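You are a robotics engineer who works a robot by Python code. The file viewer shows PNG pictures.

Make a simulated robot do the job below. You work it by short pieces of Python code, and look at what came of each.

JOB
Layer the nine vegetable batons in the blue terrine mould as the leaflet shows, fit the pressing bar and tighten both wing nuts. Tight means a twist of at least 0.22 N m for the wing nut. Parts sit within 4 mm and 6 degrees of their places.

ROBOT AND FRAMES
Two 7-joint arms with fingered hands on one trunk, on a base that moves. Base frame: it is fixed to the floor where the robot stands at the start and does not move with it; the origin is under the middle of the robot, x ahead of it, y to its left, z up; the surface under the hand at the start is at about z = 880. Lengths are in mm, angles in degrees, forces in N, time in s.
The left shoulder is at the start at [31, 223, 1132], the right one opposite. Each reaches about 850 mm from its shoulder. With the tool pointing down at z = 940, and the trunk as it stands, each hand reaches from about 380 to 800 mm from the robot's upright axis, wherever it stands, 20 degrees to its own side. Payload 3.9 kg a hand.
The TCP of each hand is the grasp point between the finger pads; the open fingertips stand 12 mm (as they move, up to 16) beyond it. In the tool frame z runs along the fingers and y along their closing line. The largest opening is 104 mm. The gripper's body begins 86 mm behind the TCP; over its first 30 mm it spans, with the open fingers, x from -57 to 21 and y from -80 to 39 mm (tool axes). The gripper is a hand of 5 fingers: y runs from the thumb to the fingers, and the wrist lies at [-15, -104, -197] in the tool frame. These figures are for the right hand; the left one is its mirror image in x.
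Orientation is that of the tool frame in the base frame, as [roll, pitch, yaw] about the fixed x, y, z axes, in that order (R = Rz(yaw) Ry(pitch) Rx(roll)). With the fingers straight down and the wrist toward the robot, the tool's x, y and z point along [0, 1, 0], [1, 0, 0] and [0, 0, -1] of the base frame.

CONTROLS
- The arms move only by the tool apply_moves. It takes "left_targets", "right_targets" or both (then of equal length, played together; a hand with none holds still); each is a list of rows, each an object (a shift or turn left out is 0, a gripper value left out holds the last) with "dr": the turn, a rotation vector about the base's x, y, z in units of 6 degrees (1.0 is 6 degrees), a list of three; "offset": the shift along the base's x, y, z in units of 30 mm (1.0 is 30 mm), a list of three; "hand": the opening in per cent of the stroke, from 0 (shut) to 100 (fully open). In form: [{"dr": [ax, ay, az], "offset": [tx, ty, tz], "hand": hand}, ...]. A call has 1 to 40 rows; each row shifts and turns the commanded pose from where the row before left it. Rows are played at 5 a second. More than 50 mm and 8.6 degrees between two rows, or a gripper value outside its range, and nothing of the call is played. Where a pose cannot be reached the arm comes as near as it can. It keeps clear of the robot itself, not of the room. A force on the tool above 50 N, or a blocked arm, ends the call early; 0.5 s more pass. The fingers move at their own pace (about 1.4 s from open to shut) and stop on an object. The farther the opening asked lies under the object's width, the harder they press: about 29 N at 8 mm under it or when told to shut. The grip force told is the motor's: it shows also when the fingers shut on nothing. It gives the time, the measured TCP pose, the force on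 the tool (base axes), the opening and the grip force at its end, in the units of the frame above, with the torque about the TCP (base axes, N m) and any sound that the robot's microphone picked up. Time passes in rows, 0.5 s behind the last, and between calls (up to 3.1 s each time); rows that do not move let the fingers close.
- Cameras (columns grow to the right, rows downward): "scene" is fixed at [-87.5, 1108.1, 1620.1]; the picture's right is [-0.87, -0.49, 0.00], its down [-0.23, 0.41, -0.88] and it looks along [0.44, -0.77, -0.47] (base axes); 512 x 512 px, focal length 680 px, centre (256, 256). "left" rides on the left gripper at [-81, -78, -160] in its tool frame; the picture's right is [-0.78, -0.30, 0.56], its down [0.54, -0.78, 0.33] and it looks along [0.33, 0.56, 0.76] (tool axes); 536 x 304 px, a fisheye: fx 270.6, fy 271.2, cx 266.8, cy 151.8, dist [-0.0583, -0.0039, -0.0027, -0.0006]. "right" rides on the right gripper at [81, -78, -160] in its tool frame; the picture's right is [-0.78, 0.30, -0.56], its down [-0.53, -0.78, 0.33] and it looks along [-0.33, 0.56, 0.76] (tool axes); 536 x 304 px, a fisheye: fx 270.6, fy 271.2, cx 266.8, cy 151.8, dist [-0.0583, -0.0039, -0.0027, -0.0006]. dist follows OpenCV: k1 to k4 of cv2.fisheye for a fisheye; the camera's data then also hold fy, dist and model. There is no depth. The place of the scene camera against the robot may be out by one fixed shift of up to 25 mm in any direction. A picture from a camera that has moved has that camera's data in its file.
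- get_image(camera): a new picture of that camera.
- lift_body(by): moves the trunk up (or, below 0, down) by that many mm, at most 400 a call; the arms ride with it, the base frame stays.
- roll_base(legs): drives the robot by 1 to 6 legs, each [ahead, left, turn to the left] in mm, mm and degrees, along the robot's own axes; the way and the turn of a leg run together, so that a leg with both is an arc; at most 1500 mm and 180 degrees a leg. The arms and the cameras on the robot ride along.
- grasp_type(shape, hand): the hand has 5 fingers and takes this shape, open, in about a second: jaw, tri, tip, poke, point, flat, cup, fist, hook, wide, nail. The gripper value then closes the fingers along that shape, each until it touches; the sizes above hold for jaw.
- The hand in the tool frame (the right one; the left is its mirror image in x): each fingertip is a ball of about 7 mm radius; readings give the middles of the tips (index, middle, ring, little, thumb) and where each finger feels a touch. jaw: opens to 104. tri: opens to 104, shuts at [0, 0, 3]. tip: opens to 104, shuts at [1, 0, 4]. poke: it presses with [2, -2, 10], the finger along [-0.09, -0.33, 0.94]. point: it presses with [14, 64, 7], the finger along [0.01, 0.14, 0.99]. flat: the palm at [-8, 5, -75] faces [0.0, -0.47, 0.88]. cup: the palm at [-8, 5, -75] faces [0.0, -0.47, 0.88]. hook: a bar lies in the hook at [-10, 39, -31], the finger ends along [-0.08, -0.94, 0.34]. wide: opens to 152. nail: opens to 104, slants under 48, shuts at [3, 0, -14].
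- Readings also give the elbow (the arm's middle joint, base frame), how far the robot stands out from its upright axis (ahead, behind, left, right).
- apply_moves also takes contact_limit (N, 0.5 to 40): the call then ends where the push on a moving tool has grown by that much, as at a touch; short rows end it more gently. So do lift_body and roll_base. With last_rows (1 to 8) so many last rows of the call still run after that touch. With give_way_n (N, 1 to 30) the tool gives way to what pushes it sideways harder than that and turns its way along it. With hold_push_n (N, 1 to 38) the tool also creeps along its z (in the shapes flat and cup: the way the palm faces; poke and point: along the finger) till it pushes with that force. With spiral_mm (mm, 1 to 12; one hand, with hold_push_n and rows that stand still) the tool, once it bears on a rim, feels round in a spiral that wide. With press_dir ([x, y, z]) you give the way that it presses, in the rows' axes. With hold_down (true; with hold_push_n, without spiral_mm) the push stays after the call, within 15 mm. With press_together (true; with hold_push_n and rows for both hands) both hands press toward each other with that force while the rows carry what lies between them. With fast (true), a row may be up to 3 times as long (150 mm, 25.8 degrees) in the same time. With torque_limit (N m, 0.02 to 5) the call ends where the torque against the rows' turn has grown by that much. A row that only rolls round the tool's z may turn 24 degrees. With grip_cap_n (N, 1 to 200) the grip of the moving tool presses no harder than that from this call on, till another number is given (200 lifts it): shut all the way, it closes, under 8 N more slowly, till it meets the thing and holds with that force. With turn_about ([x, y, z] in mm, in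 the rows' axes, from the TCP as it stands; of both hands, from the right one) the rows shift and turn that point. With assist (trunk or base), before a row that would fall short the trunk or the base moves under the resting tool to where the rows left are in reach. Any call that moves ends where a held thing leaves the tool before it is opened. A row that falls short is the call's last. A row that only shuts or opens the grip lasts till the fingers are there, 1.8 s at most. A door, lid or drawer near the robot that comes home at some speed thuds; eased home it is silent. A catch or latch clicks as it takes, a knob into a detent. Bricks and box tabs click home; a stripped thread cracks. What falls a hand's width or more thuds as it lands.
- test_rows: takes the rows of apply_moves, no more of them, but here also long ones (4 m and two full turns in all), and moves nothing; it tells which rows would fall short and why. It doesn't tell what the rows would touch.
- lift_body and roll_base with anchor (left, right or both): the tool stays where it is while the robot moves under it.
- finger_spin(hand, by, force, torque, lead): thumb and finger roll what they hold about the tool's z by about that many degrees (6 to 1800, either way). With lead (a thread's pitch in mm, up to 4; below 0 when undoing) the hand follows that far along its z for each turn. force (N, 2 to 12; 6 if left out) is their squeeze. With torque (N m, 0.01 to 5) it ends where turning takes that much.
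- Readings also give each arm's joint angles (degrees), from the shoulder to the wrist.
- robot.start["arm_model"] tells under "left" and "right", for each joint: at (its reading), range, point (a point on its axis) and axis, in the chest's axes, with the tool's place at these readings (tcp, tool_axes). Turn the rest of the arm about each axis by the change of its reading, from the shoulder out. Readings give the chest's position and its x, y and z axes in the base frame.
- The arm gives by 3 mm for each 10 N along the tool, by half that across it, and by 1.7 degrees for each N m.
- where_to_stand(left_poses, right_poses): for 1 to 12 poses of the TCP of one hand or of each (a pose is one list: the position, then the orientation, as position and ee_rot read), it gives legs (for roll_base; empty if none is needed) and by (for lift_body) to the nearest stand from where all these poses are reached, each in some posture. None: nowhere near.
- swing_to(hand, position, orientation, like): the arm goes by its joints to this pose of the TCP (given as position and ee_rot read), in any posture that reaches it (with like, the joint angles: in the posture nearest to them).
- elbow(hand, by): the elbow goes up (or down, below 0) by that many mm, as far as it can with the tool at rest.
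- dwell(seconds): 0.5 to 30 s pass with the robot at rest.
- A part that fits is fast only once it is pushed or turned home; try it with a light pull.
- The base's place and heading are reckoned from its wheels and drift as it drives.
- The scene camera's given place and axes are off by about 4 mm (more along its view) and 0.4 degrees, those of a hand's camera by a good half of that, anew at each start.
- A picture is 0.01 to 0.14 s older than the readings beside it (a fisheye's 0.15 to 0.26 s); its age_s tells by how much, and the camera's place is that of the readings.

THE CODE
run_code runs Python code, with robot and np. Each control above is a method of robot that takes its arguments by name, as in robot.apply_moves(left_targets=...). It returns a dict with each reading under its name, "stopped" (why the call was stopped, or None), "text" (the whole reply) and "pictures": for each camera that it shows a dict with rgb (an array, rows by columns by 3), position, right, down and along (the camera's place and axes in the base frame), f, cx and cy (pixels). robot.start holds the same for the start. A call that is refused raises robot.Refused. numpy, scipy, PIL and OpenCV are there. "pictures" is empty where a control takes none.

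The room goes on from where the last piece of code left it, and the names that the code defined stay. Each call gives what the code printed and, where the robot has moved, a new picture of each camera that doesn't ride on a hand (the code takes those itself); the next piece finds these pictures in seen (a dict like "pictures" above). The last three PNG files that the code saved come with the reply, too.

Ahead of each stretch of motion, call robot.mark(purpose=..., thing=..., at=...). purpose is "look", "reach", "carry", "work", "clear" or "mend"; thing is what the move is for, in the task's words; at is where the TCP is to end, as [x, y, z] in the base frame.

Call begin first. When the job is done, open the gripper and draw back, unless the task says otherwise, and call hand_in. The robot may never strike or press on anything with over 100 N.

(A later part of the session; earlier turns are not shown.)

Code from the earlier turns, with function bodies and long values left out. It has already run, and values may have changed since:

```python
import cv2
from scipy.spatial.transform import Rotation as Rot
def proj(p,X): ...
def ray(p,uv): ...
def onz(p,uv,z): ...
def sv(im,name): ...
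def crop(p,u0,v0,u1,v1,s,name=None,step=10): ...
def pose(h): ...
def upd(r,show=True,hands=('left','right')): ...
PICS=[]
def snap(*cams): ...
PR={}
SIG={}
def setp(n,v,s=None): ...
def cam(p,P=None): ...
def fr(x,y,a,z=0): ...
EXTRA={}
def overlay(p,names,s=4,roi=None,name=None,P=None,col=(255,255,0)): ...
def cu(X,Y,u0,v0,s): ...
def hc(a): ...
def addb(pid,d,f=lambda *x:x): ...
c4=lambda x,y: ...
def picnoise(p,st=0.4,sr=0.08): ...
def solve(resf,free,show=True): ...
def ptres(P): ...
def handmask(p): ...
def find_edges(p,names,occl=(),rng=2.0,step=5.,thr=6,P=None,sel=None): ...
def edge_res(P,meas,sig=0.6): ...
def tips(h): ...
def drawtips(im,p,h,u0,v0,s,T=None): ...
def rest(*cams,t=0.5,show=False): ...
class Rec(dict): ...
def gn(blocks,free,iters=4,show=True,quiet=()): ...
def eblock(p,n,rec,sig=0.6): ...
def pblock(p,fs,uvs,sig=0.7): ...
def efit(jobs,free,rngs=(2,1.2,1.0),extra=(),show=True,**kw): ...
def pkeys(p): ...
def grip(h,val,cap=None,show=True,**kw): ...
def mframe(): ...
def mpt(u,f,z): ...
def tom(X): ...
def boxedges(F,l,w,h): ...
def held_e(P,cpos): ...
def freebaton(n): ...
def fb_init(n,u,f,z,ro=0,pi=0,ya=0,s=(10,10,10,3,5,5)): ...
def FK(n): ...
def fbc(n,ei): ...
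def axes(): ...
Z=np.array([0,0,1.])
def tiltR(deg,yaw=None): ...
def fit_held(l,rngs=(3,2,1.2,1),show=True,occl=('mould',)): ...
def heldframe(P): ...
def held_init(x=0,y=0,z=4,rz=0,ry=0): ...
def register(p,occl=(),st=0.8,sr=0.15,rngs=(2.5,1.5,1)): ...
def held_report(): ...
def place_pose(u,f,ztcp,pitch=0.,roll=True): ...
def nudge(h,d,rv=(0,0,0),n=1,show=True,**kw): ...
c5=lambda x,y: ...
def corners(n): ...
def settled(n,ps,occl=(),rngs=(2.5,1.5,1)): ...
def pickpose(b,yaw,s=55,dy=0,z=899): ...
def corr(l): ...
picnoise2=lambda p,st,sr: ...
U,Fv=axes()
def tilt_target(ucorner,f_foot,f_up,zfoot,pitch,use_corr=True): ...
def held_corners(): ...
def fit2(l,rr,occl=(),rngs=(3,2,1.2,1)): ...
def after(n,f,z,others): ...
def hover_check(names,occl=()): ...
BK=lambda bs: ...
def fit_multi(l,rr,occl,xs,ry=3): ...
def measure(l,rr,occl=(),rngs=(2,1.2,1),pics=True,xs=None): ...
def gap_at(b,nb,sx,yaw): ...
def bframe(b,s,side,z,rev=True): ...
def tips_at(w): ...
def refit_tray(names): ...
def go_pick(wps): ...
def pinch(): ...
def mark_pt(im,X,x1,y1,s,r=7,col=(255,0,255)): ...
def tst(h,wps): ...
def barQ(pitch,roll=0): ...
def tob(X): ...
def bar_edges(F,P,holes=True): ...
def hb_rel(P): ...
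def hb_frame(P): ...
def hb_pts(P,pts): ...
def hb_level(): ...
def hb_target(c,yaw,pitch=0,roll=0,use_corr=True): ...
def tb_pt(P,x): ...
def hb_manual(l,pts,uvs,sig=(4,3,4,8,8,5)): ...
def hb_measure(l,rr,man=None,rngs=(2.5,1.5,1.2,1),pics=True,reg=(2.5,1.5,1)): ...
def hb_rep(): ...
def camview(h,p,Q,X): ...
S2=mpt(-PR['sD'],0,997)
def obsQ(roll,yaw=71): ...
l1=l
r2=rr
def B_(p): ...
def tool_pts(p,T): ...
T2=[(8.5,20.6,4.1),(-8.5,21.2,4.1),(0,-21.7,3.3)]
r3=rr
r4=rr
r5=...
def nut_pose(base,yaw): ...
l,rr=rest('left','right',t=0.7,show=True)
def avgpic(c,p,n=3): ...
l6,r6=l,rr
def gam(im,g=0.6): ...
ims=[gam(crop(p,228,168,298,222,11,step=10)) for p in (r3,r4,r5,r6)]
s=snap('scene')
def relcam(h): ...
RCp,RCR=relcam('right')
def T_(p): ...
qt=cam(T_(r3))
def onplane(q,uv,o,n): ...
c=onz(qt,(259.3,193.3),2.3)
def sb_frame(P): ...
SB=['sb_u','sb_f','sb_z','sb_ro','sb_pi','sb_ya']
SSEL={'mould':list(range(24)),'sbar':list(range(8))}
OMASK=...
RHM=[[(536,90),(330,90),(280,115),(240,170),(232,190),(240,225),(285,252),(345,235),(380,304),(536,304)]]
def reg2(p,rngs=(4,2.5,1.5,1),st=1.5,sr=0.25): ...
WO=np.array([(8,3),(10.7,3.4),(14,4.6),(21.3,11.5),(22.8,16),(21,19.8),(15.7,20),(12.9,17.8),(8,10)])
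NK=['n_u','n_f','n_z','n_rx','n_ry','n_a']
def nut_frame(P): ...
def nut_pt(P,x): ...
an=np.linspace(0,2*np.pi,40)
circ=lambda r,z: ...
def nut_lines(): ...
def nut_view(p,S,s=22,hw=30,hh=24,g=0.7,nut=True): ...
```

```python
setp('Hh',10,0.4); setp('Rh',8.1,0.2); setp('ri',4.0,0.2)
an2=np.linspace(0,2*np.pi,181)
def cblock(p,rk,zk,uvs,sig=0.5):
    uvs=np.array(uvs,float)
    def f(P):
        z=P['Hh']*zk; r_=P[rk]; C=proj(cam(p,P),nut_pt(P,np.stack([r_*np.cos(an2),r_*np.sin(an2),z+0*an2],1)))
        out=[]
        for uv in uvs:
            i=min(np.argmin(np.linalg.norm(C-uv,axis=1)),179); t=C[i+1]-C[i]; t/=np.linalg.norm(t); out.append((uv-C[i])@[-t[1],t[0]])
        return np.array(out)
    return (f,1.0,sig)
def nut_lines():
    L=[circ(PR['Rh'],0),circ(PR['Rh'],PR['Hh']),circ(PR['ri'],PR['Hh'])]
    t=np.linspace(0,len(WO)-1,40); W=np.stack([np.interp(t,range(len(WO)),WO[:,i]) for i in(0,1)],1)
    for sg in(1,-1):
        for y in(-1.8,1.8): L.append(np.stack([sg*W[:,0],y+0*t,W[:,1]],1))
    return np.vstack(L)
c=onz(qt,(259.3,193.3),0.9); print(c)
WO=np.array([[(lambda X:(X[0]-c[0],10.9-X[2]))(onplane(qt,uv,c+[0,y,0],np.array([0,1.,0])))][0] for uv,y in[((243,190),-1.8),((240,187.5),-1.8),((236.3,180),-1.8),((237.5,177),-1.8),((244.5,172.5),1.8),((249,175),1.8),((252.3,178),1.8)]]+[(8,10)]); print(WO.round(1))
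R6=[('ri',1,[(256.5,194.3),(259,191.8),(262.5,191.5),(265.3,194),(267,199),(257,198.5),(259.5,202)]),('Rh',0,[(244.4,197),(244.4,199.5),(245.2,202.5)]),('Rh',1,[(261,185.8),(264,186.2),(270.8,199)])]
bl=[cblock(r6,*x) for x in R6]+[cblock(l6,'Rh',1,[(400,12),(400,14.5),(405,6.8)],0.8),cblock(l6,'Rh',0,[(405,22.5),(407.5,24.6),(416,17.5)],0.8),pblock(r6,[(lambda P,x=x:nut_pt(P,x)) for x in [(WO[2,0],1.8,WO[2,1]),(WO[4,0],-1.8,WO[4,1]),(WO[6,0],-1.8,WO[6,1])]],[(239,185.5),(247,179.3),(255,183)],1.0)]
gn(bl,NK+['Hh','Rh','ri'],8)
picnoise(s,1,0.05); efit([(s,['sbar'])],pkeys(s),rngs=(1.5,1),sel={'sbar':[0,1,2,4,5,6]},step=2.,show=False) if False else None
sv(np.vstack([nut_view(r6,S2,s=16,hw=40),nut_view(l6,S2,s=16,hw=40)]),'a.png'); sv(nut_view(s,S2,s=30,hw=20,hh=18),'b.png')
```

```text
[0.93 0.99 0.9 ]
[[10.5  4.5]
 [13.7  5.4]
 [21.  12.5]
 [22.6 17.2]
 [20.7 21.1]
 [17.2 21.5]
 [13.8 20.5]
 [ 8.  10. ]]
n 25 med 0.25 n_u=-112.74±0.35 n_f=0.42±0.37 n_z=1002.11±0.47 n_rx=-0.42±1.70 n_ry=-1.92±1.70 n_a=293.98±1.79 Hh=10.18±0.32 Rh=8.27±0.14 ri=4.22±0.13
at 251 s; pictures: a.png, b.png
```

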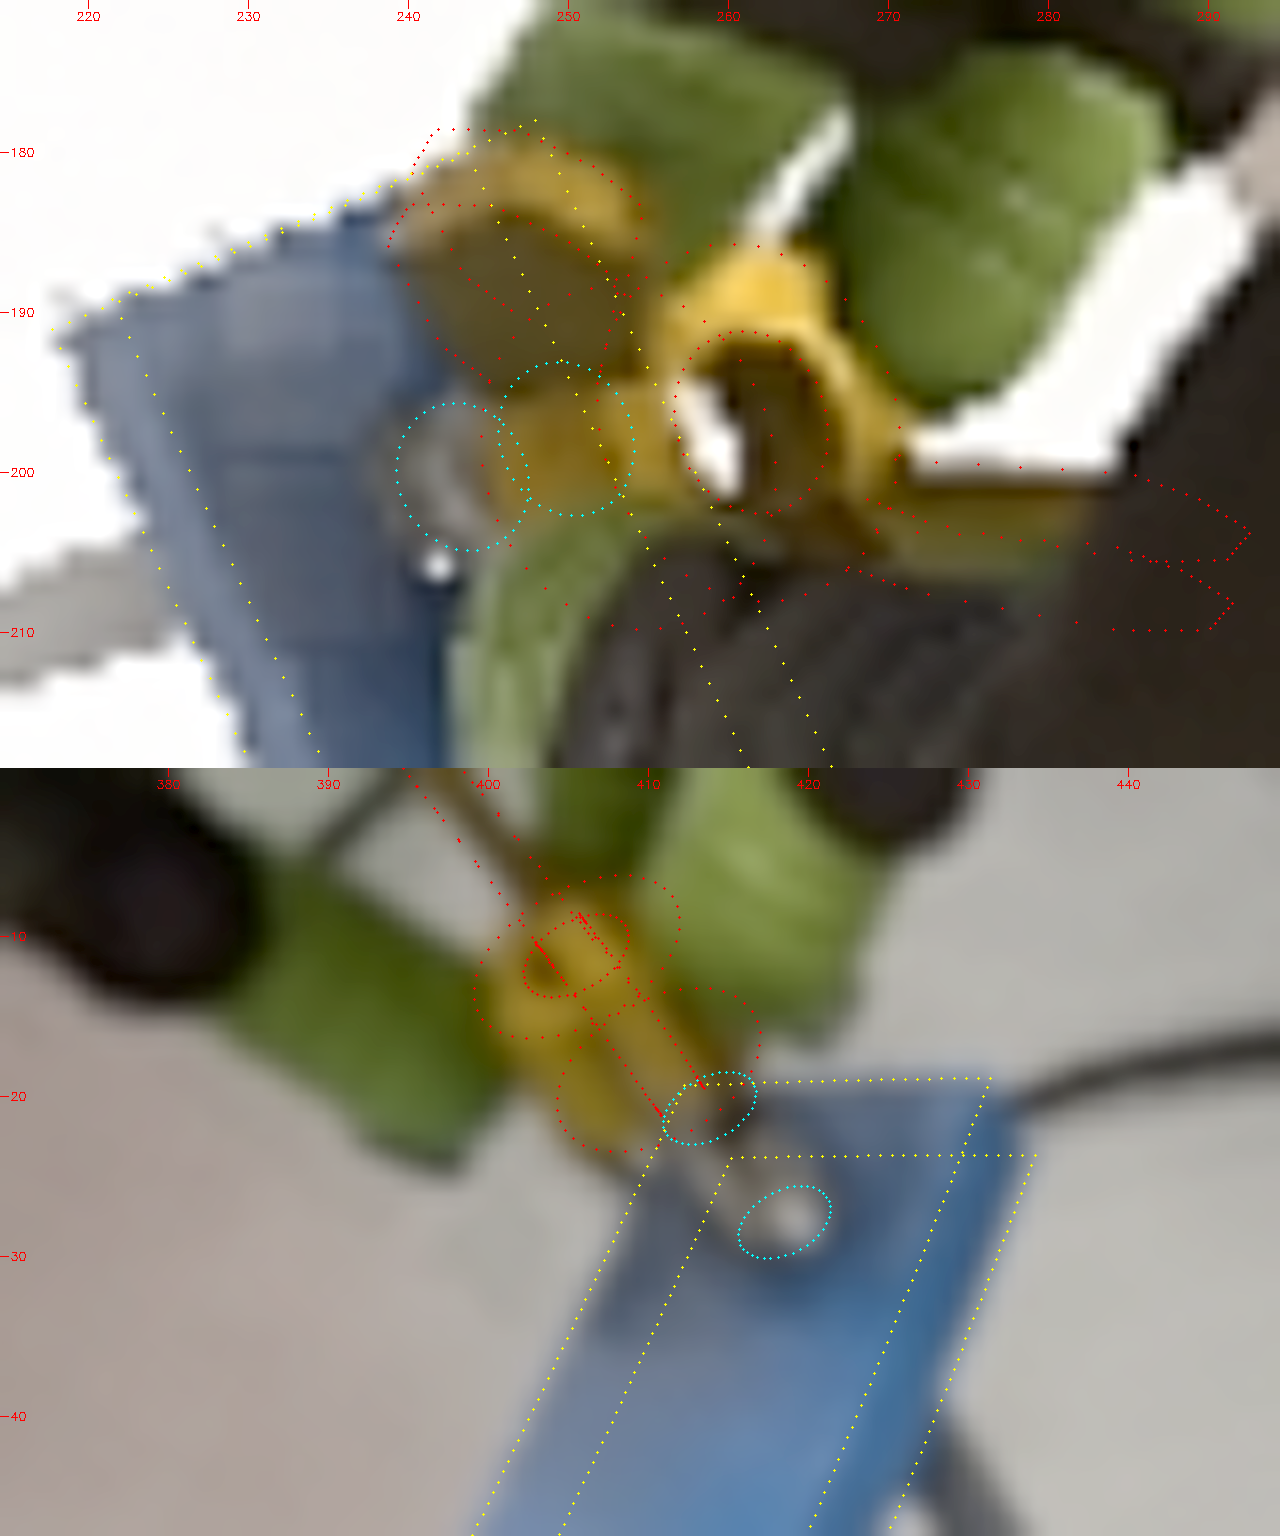

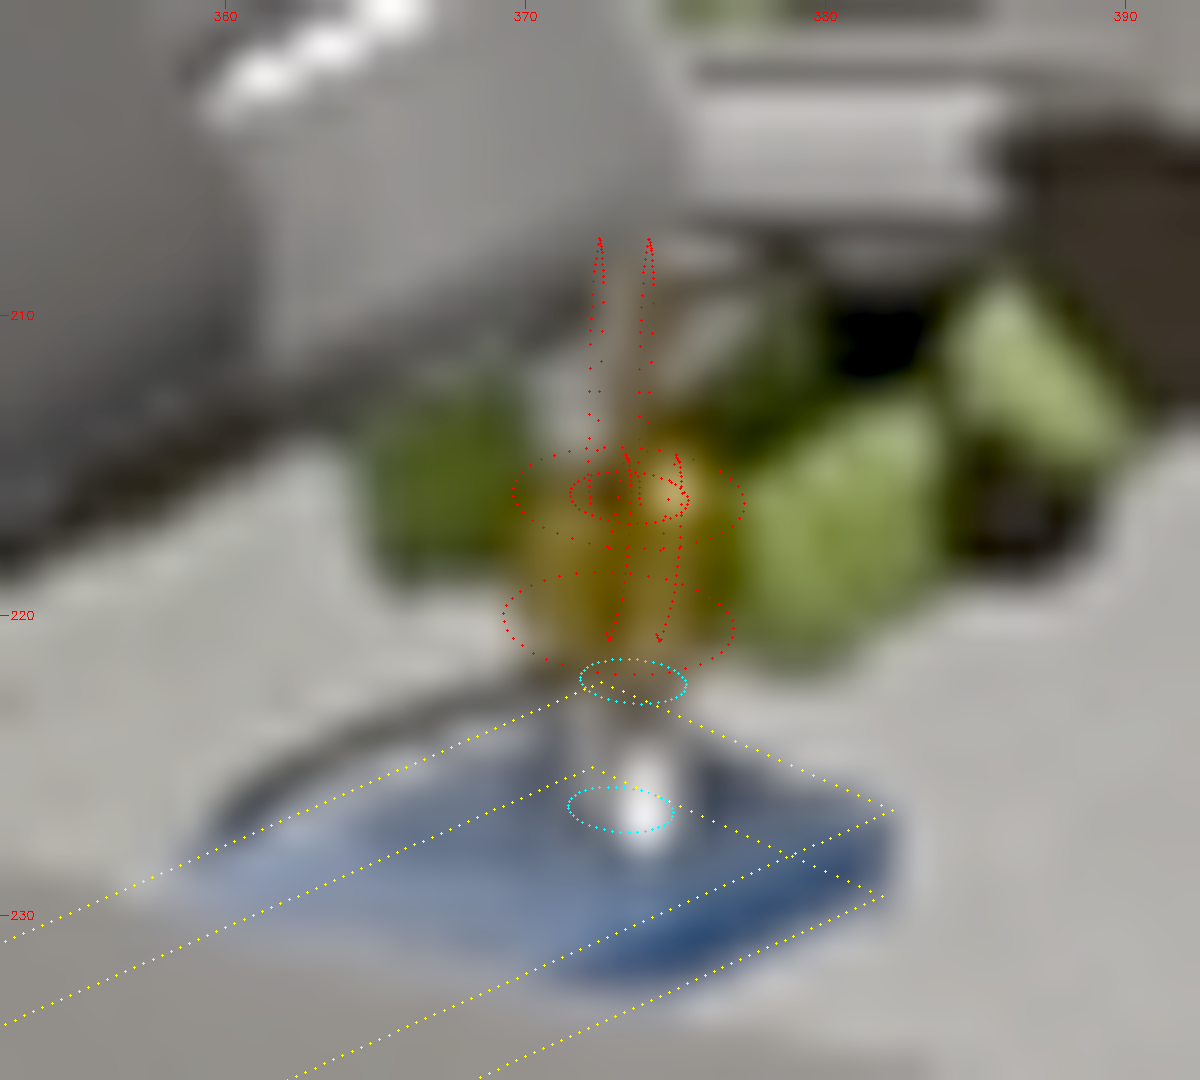

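```python
robot.mark(purpose='work',thing='wing nut',at=list(S2+[0,0,10]))
rows=[{'offset':list((-2.1*U-0.35*Fv-2*Z)/30)},{'offset':list(-2*Z/30)},{'offset':list(-1.5*Z/30)},{'offset':list(-1.5*Z/30)},{'offset':list(-1.5*Z/30)}]
r=upd(robot.apply_moves(right_targets=rows,contact_limit=2),hands=('right',))
l,rr=rest('left','right',t=0.6,show=True); avgpic('left',l); avgpic('right',rr)
l['maskpoly']=l6['maskpoly']; rr['maskpoly']=RHM; reg2(l); reg2(rr)
# carry the nut's pose along with the right camera
def camT(p): q=cam(p); return q['position'],np.stack([q['right'],q['down'],q['along']],1)
def nut_store(p):
    global NREL
    c,A=camT(p); F=nut_frame(PR); NREL=(A.T@(F[0]-c),A.T@F[1])
def nut_follow(p):
    c,A=camT(p); o=c+A@NREL[0]; M=A@NREL[1]; t=tom(o); ax=M[:,2]
    rv=np.degrees(np.cross(Z,ax)); a=np.degrees(np.arctan2(M[1,0],M[0,0]))
    for k,v in zip(NK,(t[0],t[1],t[2],rv@U,rv@Fv,a)): PR[k]=float(v); SIG[k]=(float(v),SIG[k][1])
    print(' nut',np.round([PR[k] for k in NK],2))
nut_store(r6); nut_follow(rr)
sv(np.vstack([nut_view(rr,S2,s=16,hw=40),nut_view(l,S2,s=16,hw=40)]),'a.png')
```

```text
t 252.2 stopped: None
  right [355.3, -189.3, 1004.7] [179.9, 0.1, -69.7] F [1.9, -0.7, -0.2] M [0.0, -0.03, -0.02] gap 8.5 grip 12.1
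   right_touch [[4.7, 5.7, 3.9], [-7.3, 7.3, 3.9], None, None, [-3.8, -8.4, 2.9]]
   right joints allow a turn about the tool's z of [190.0, -50.0]
t 252.8 stopped: None
  left [418.2, 26.3, 1037.7] [160.7, -10.4, 43.8] F [-0.1, -0.7, 0.1] M [0.02, -0.03, 0.02] gap 43.4 grip 0.1
  right [355.2, -189.3, 1004.4] [179.9, 0.0, -69.7] F [0.7, 0.2, 0.5] M [0.01, -0.04, 0.01] gap 8.5 grip 11.7
   left_mean force [0.08, -0.06, 0.25]
   right_mean force [1.28, 0.02, -0.13]
   right_touch [[4.6, 5.2, 4.5], [-6.9, 7.1, 4.2], None, None, [-2.9, -9.6, 3.2]]
 reg left [-1.18  0.28  0.09 -0.08  0.17 -0.13]
 reg right [-1.    0.91 -2.79  0.24  0.1  -0.46]
 nut [-116.01   -0.18  995.42   -0.21   -1.87  -65.41]
at 253 s; pictures: scene, a.png
```

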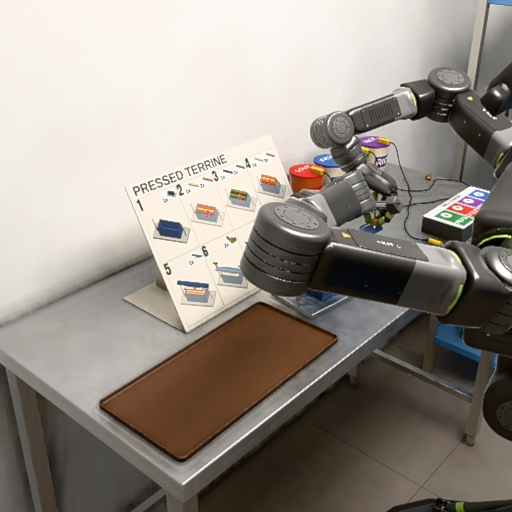

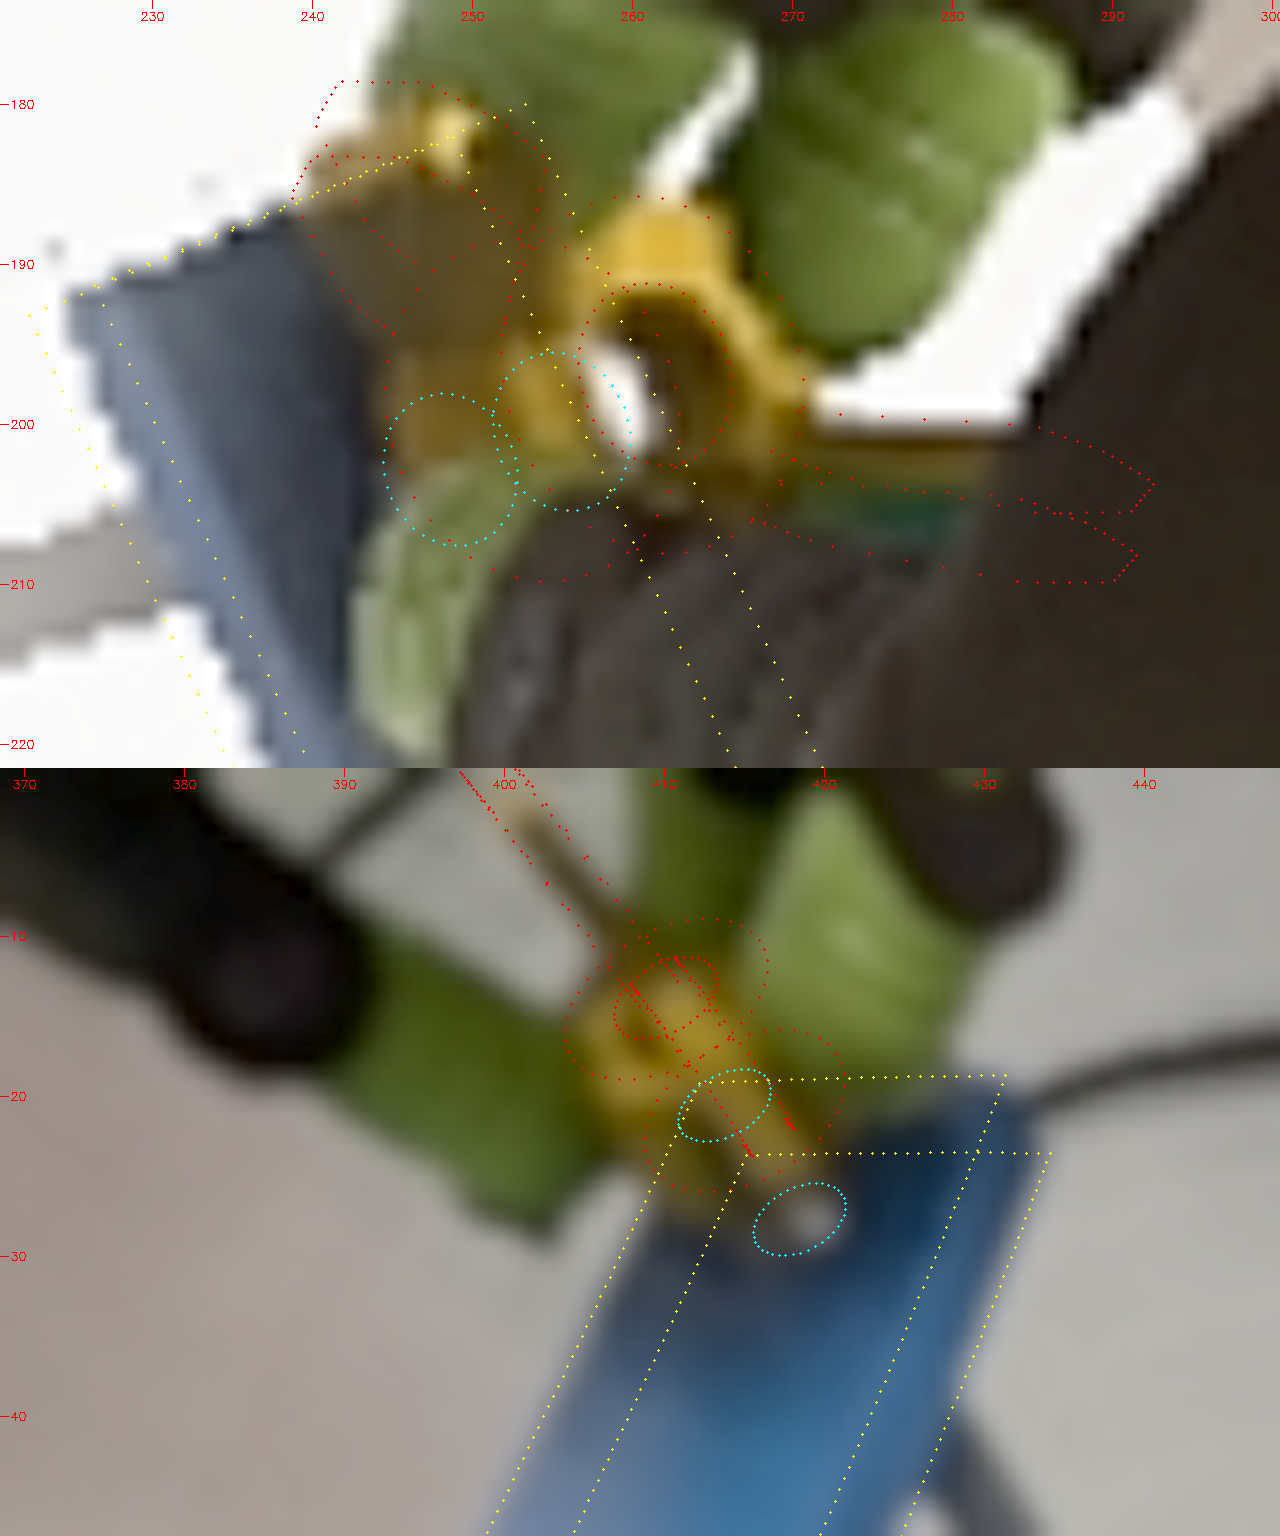

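```python
rows=[{'offset':[0.25/30,0,-1.2/30]},{'offset':list(-1.2*Z/30)},{'offset':list(-1.2*Z/30)},{'offset':list(-1.2*Z/30)}]
r=upd(robot.apply_moves(right_targets=rows,contact_limit=2),hands=('right',))
def look2(S=None,mask=None,follow=True):
    S=S2 if S is None else S
    l,rr=rest('left','right',t=0.6,show=True); avgpic('left',l); avgpic('right',rr)
    l['maskpoly']=mask or l6['maskpoly']; rr['maskpoly']=RHM; reg2(l); reg2(rr,rngs=(6,4,2.5,1.5,1))
    if follow: nut_follow(rr)
    sv(np.vstack([nut_view(rr,S,s=16,hw=40),nut_view(l,S,s=16,hw=40)]),'a.png'); return l,rr
l,rr=look2()
overlay(rr,['mould','sbar'],6,(130,160,330,304),'b.png')
```

```text
t 253.9 stopped: stopped in row 3 (right hand): the force on the tool changed by as much as was asked; the commanded pose now lies on the row's line, as far along as the tool got
  right [356.3, -187.6, 1002.7] [179.9, 0.0, -69.7] F [2.2, -0.7, -0.7] M [0.0, 0.0, 0.05] gap 8.0 grip 11.8
   right_touch [[3.2, 4.8, 3.3], [-7.4, 7.3, 4.1], None, None, [-3.0, -9.1, 3.2]]
   right joints allow a turn about the tool's z of [190.0, -50.0]
   stopped in row 3 (right hand) the force on the tool changed by as much as was asked; the commanded pose now lies on the row's line, as far along as the tool got
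t 254.5 stopped: None
  left [418.3, 26.1, 1037.7] [160.7, -10.4, 43.8] F [-0.5, 0.2, 0.4] M [0.01, -0.01, 0.01] gap 43.4 grip 0.1
  right [356.3, -187.6, 1002.7] [179.9, 0.0, -69.7] F [1.8, -2.0, -1.2] M [0.0, 0.01, 0.0] gap 8.0 grip 12.1
   left_mean force [-0.09, -0.35, 0.08]
   right_mean force [1.77, -1.37, -0.43]
   right_touch [[4.3, 5.2, 3.0], [-8.2, 8.2, 3.7], None, None, [-2.3, -8.8, 2.7]]
 reg left [-1.13  0.25  0.04 -0.07  0.15 -0.13]
 reg right [-1.92  1.3  -1.43  0.04  0.11 -0.08]
 nut [-115.62    0.78  992.44   -0.4    -1.93  -65.88]
at 254 s; pictures: scene, a.png, b.png
```

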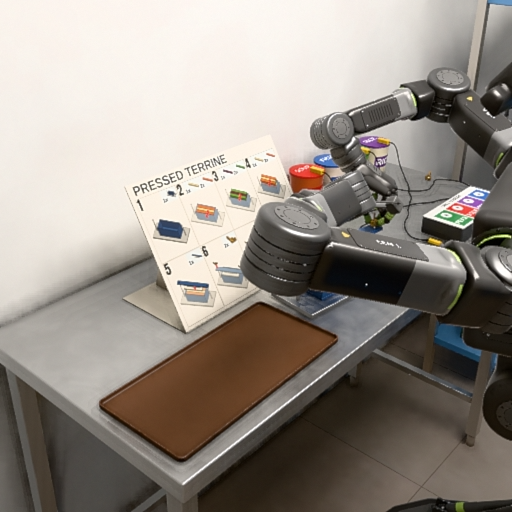

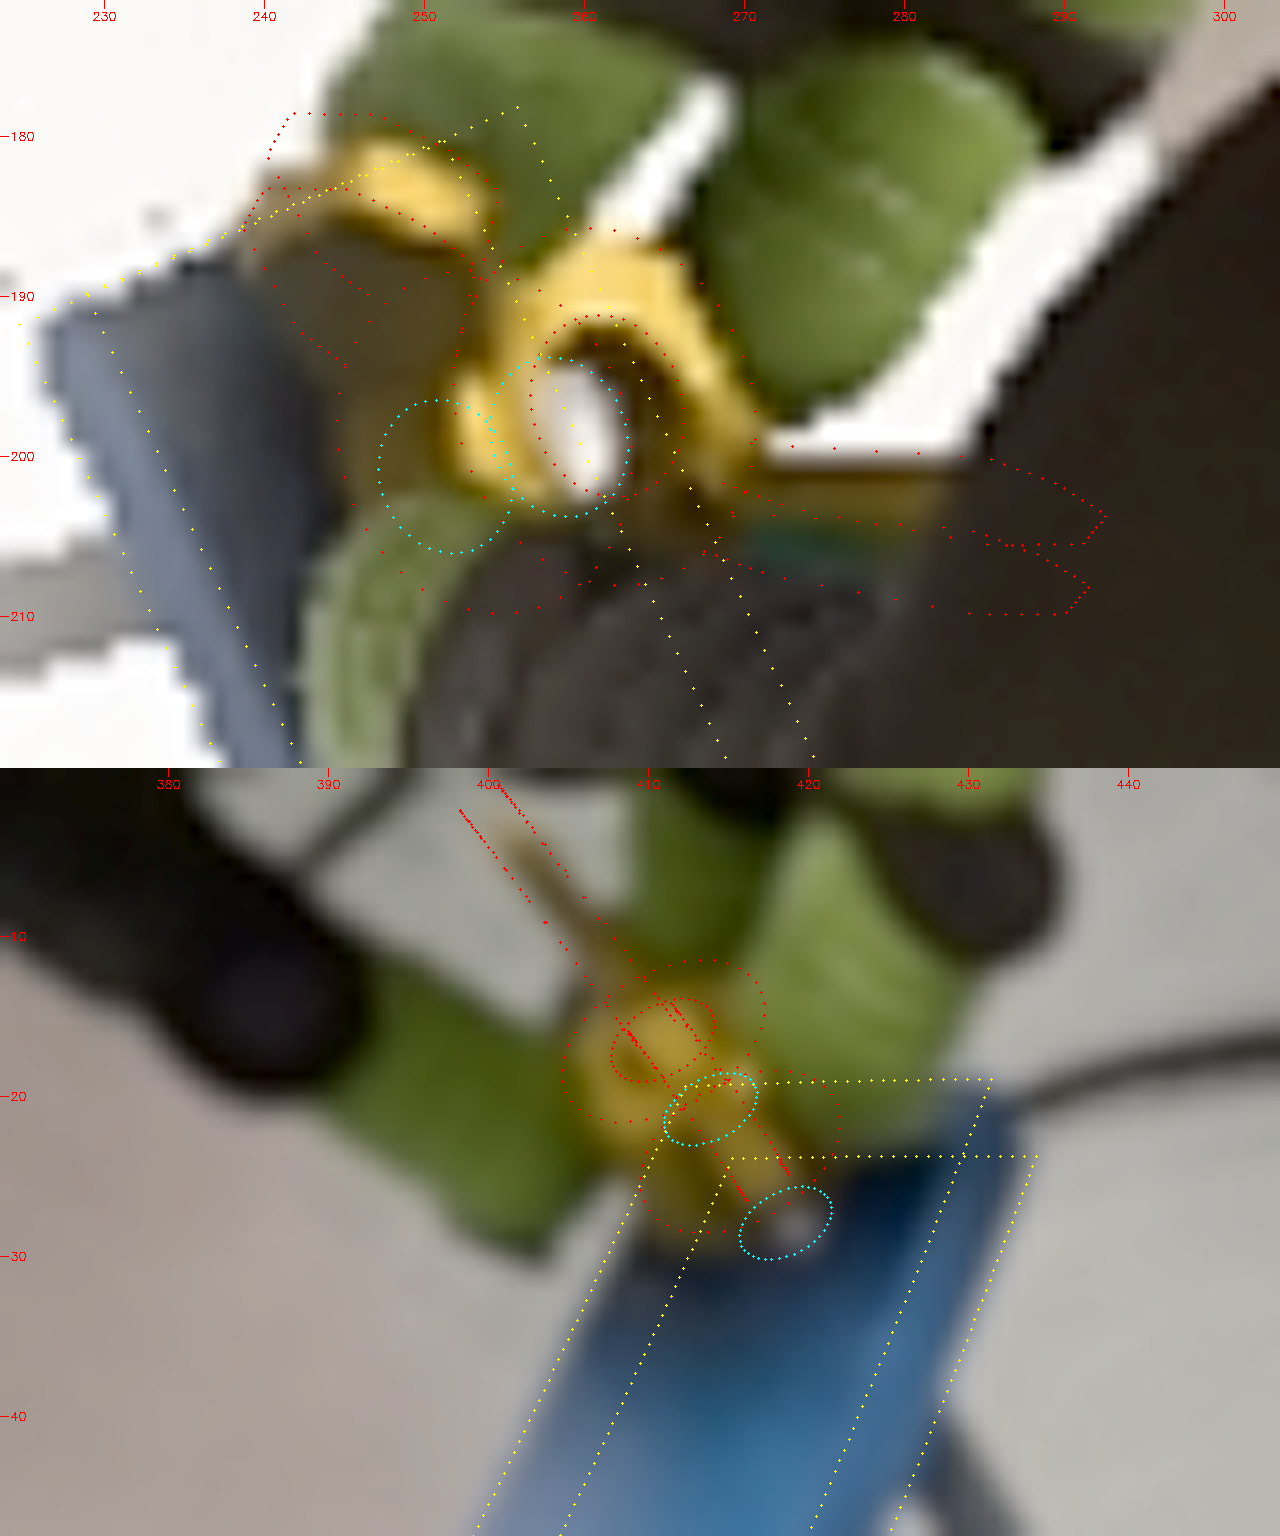

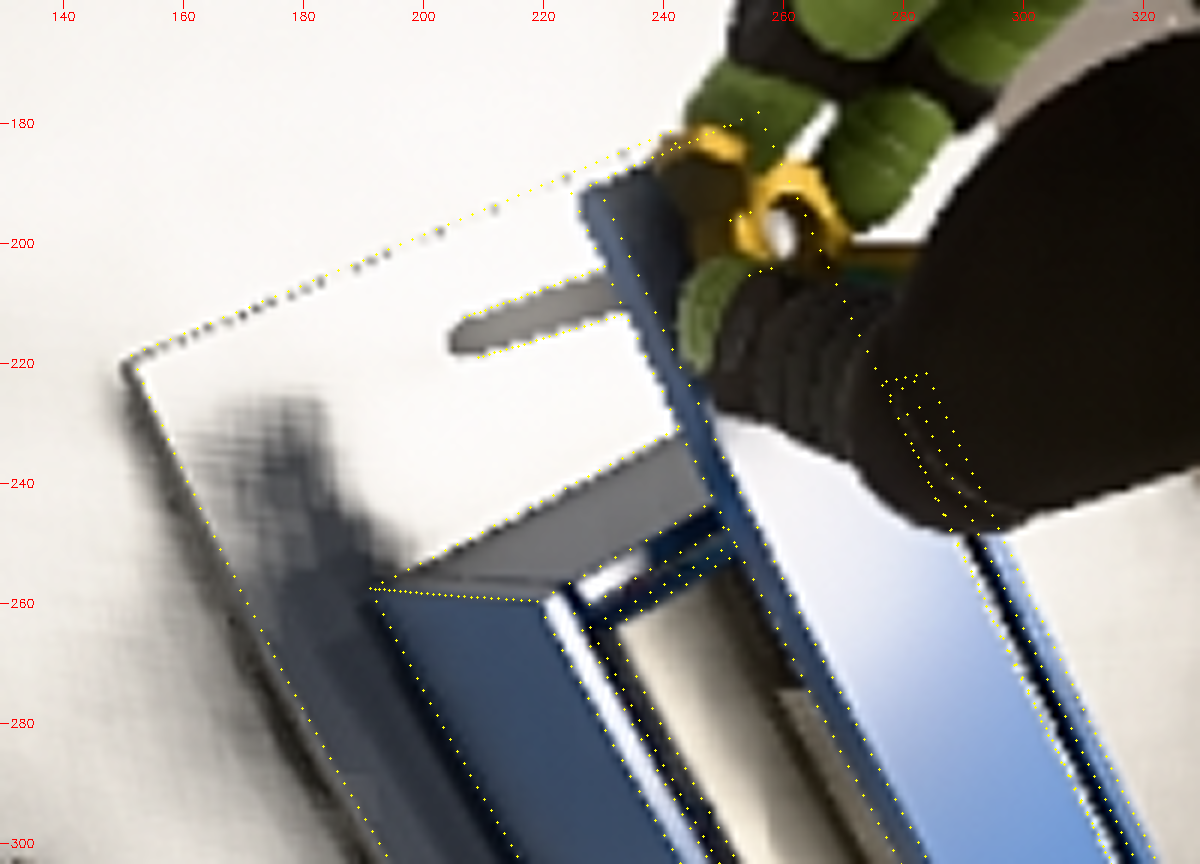

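```python
rows=[{'offset':[0.45/30,-0.35/30,0]}]+[{} for i in range(4)]
rows=[dict({'offset':[0,0,0]},**x) for x in rows]
r=upd(robot.apply_moves(right_targets=rows,hold_push_n=2.5),hands=('right',)); print(r['text'][:600])
l,rr=look2()
```

```text
t 255.6 stopped: None
  right [356.3, -187.6, 1002.2] [179.9, 0.1, -69.7] F [2.2, -1.7, 2.0] M [0.03, -0.01, 0.03] gap 8.1 grip 12.1
   left_mean force [-0.15, 0.1, -0.1]
   right_mean force [1.67, -1.37, 1.85]
   right_touch [[3.5, 4.5, 3.3], [-7.6, 7.6, 4.3], None, None, [-3.0, -8.8, 3.2]]
   right joints allow a turn about the tool's z of [190.0, -50.0]
time: 255.6
left_position: [418.2, 26.2, 1037.7]
left_ee_rot: [160.7, -10.4, 43.8]
left_force: [0.0, -0.6, -0.1]
left_mean force: [-0.15, 0.1, -0.1]
left_moment: [-0.01, -0.04, -0.01]
left_finger_gap: 43.4
left_gripper_force: 0.0
left_shape: tri
left_fingertips: [[-8.5, 28.5, 3.5], [9.5, 30.0, 4.2], [25.5, -7.0, -56.2], [37.1, -8.1, -61.6], [0.2, -30.3, 3.4]]
left_joint angles: [118.6, 43.3, -103.8, 134.4, 50.3, -50.1, 61.3]
left_elbow: [261.3, 434.7, 1235.1]
right_position: [356.3, -187.6, 1002.2]
right_ee_rot: [179.9, 0.1, -69.7]
right_force: [2.2, -1.7, 2.0]
right_mean force: [1.67, -1.37, 
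t 256.2 stopped: None
  left [418.2, 26.2, 1037.7] [160.7, -10.4, 43.8] F [-0.9, 0.0, -0.4] M [-0.02, -0.02, -0.01] gap 43.4 grip 0.1
  right [356.3, -187.6, 1002.2] [179.9, 0.1, -69.7] F [2.6, -2.8, 2.5] M [-0.02, 0.01, 0.03] gap 8.1 grip 11.9
   left_mean force [-0.06, 0.38, -0.06]
   right_mean force [1.59, -1.85, 2.82]
   right_touch [[4.3, 5.4, 3.4], [-7.7, 7.4, 3.9], None, None, [-2.6, -9.0, 2.8]]
 reg left [-1.19  0.21  0.08 -0.09  0.17 -0.12]
 reg right [-1.8   1.9  -4.08  0.39  0.06 -0.78]
 nut [-116.21    0.95  993.61   -0.19   -1.78  -65.07]
at 256 s; pictures: scene, a.png
```

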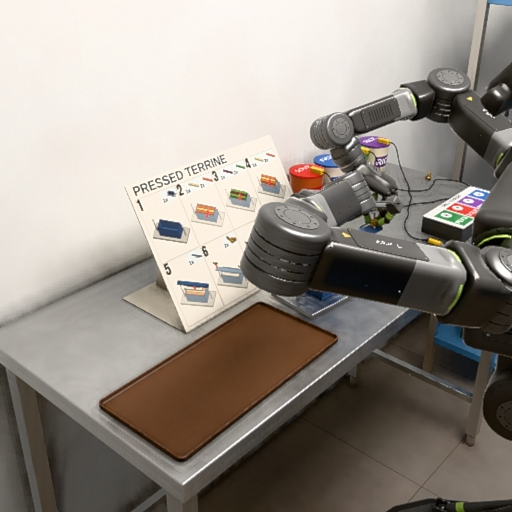

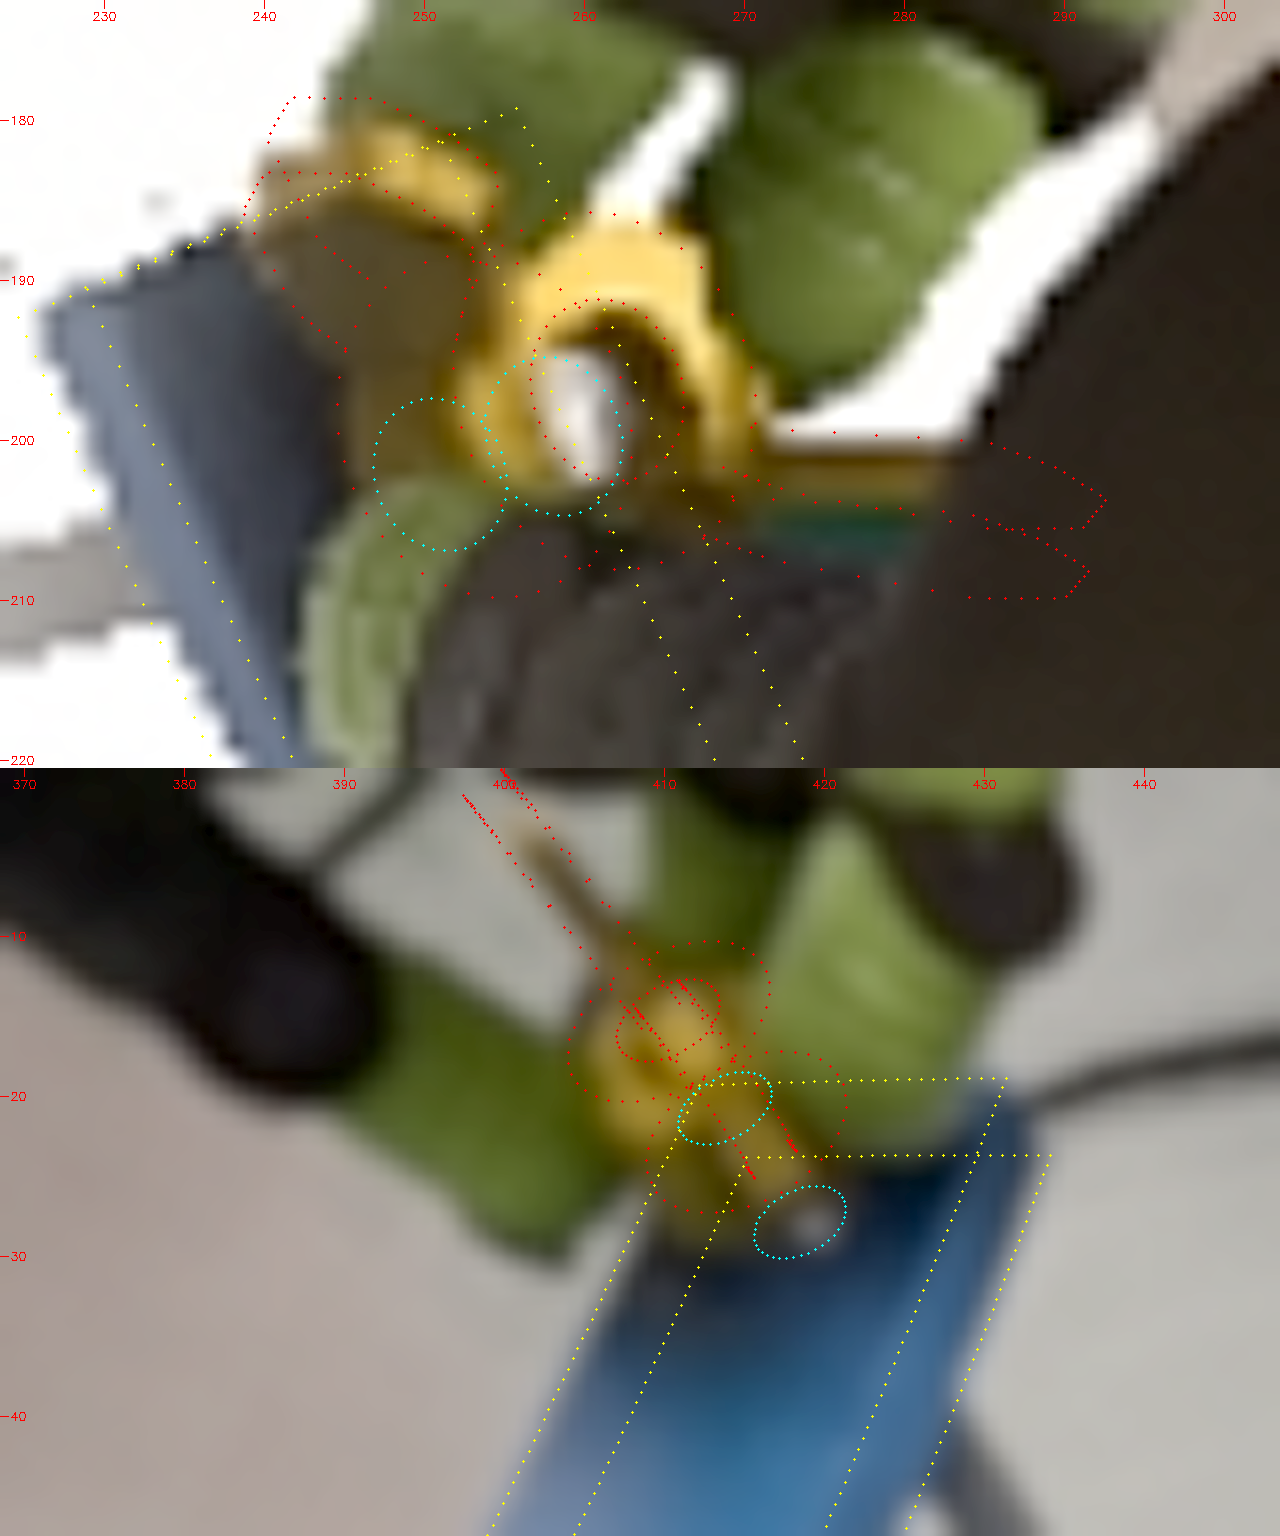

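```python
l7,r7=l,rr
p0,Q0=pose('right'); ab=Q0.apply([-1.8,-0.5,5]); 
rows=[{'dr':[0,0,-a/6]} for a in [6,10]+[14]*13+[10,6]]
print(sum(-x['dr'][2]*6 for x in rows))
try:
    r=upd(robot.apply_moves(right_targets=rows,turn_about=[float(x) for x in ab],hold_push_n=2,give_way_n=2.5,torque_limit=0.15),hands=('right',))
    print(r['right_elbow'],r['right_joint angles'])
    l,rr=look2()
except robot.Refused as e: print('refused',e)
```

```text
214.0
t 259.5 stopped: None
  right [353.9, -183.2, 1001.0] [-179.9, 0.0, 102.8] F [-2.7, 1.0, 1.9] M [-0.03, 0.0, 0.03] gap 8.8 grip 11.7
   right_touch [[4.4, 4.7, 4.2], [-7.0, 7.3, 3.6], None, None, [-1.4, -8.7, 1.9]]
   right hand out of reach, approached as far as the arm can row 15 (row 15: joint 4 at its end (1 is at the shoulder); short by 0.0 mm and 10.0 degrees)
   right joints allow a turn about the tool's z of [0.0, -240.0]
[165.3, -508.5, 1228.1] [132.3, 63.7, -114.5, 143.8, 73.0, -68.4, 71.5]
t 260.1 stopped: None
  left [416.7, 26.6, 1036.8] [160.7, -10.4, 43.8] F [-0.5, -0.7, 0.5] M [-0.02, 0.02, 0.0] gap 43.4 grip 0.0
  right [353.9, -183.3, 1001.0] [180.0, 0.0, 102.7] F [-2.2, 2.8, 2.0] M [0.03, -0.04, 0.02] gap 8.8 grip 12.5
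   left_mean force [-0.17, -0.19, -0.14]
   right_mean force [-1.81, 3.23, 1.75]
   right_touch [[5.4, 4.8, 4.1], [-6.7, 7.2, 3.5], None, None, [-2.1, -9.2, 2.1]]
 reg left [-0.59  0.59  0.37 -0.08  0.27 -0.09]
 reg right [-1.18  0.34 -0.76  0.18  0.35 -0.12]
 nut [-113.99   -0.26  991.12    0.05    2.05  106.76]
at 260 s; pictures: scene, a.png
```

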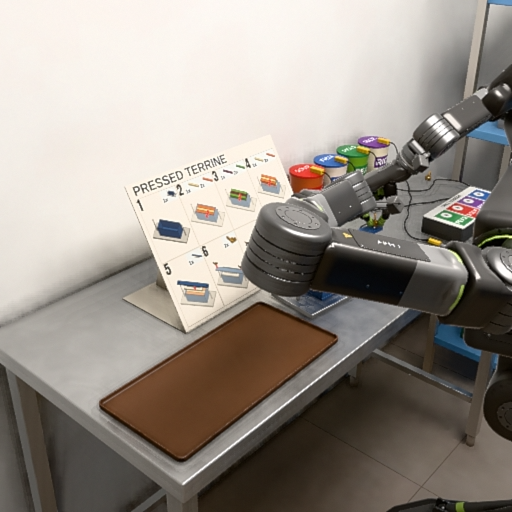

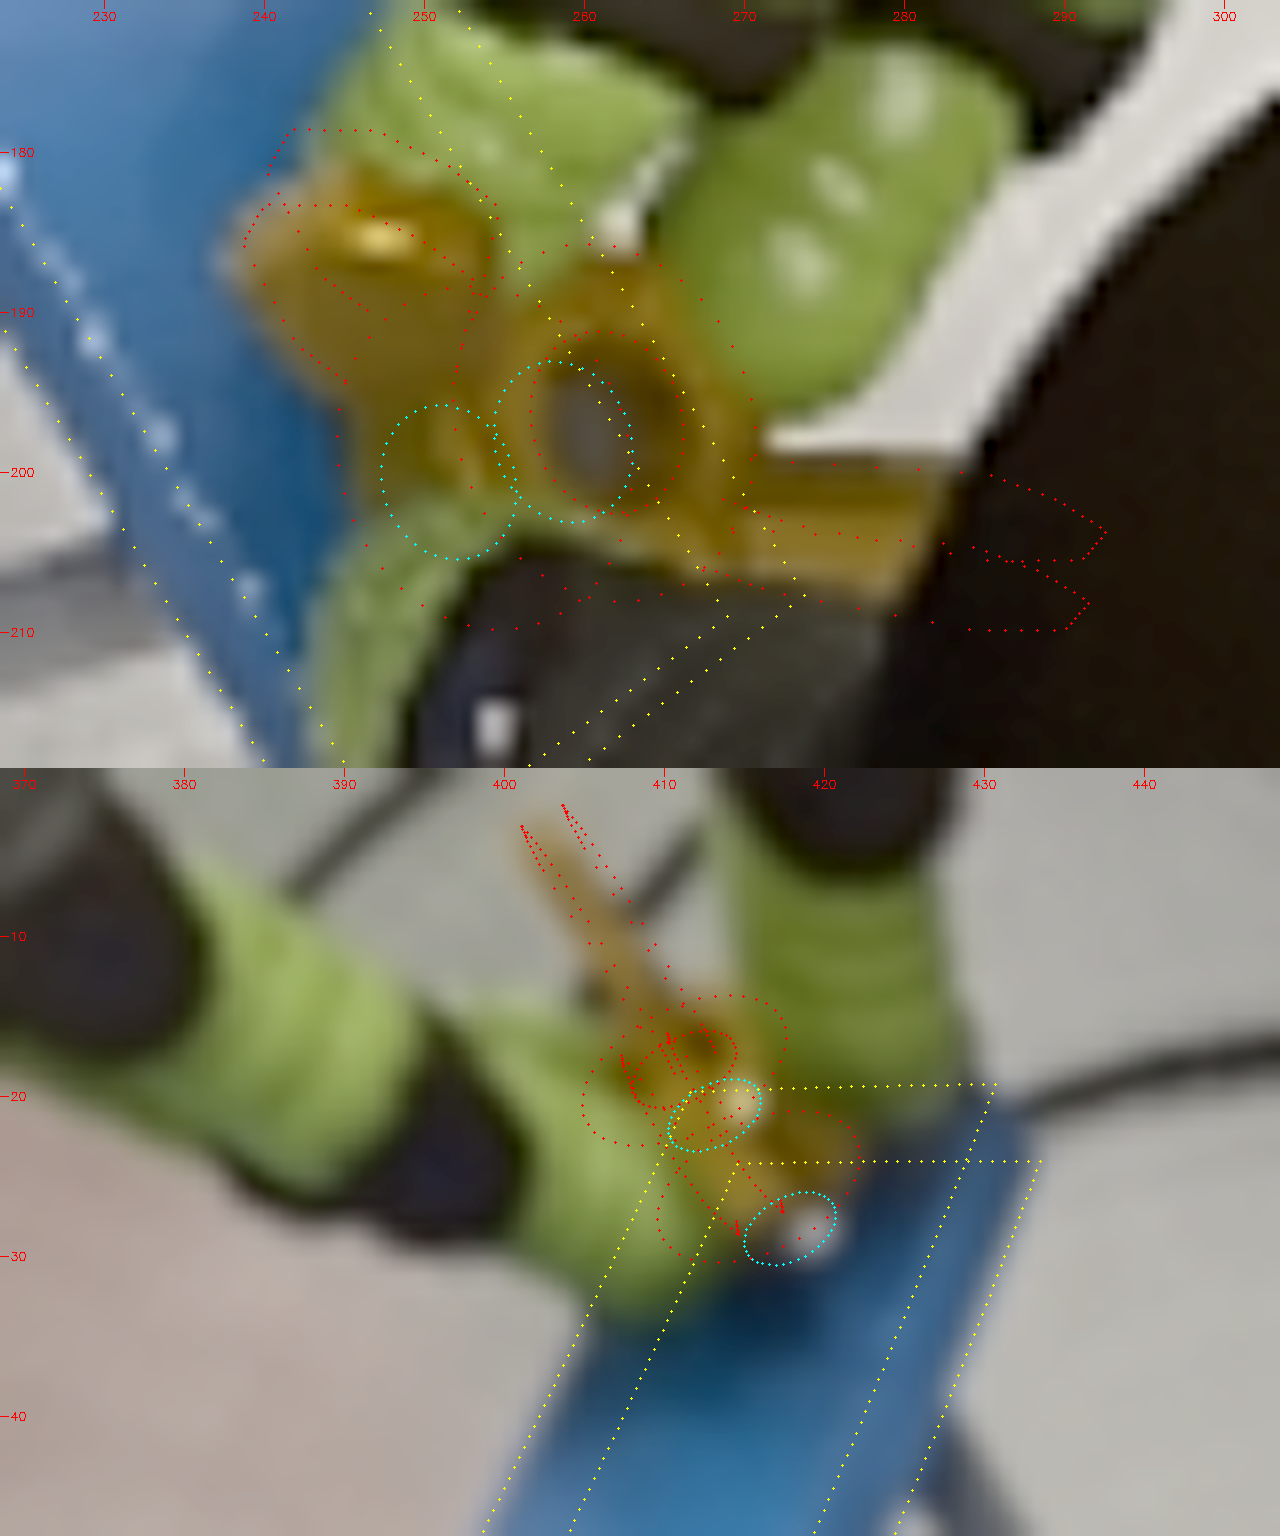

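```python
l8,r8=l,rr
r=upd(robot.apply_moves(right_targets=[{'offset':[-0.15/30,0.25/30,0.8/30]}]+[{'offset':[0,0,0.8/30]}]*3,contact_limit=4.5),hands=('right',))
r=upd(robot.dwell(seconds=0.5),hands=('right',))
```

```text
t 261.8 stopped: stopped in row 4 (right hand): the force on the tool changed by as much as was asked; the commanded pose now lies on the row's line, as far along as the tool got
  right [354.8, -184.0, 1002.7] [-179.9, 0.0, 102.7] F [-1.4, 2.6, -1.2] M [0.02, -0.03, 0.04] gap 8.5 grip 12.2
   right_touch [[5.4, 6.6, 3.5], [-6.7, 7.3, 3.5], None, None, [-1.7, -7.9, 3.1]]
   right joints allow a turn about the tool's z of [0.0, -240.0]
   stopped in row 4 (right hand) the force on the tool changed by as much as was asked; the commanded pose now lies on the row's line, as far along as the tool got
t 262.3 stopped: None
  right [354.8, -184.0, 1002.7] [-179.9, 0.0, 102.7] F [-1.7, 2.3, -1.7] M [-0.02, -0.01, 0.07] gap 8.5 grip 12.0
   left_mean force [0.46, -0.09, 0.06]
   right_mean force [-1.14, 3.56, -1.67]
   right_touch [[4.4, 5.8, 3.8], [-6.9, 7.6, 3.8], None, None, [-2.1, -8.3, 3.2]]
at 262 s; pictures: scene
```

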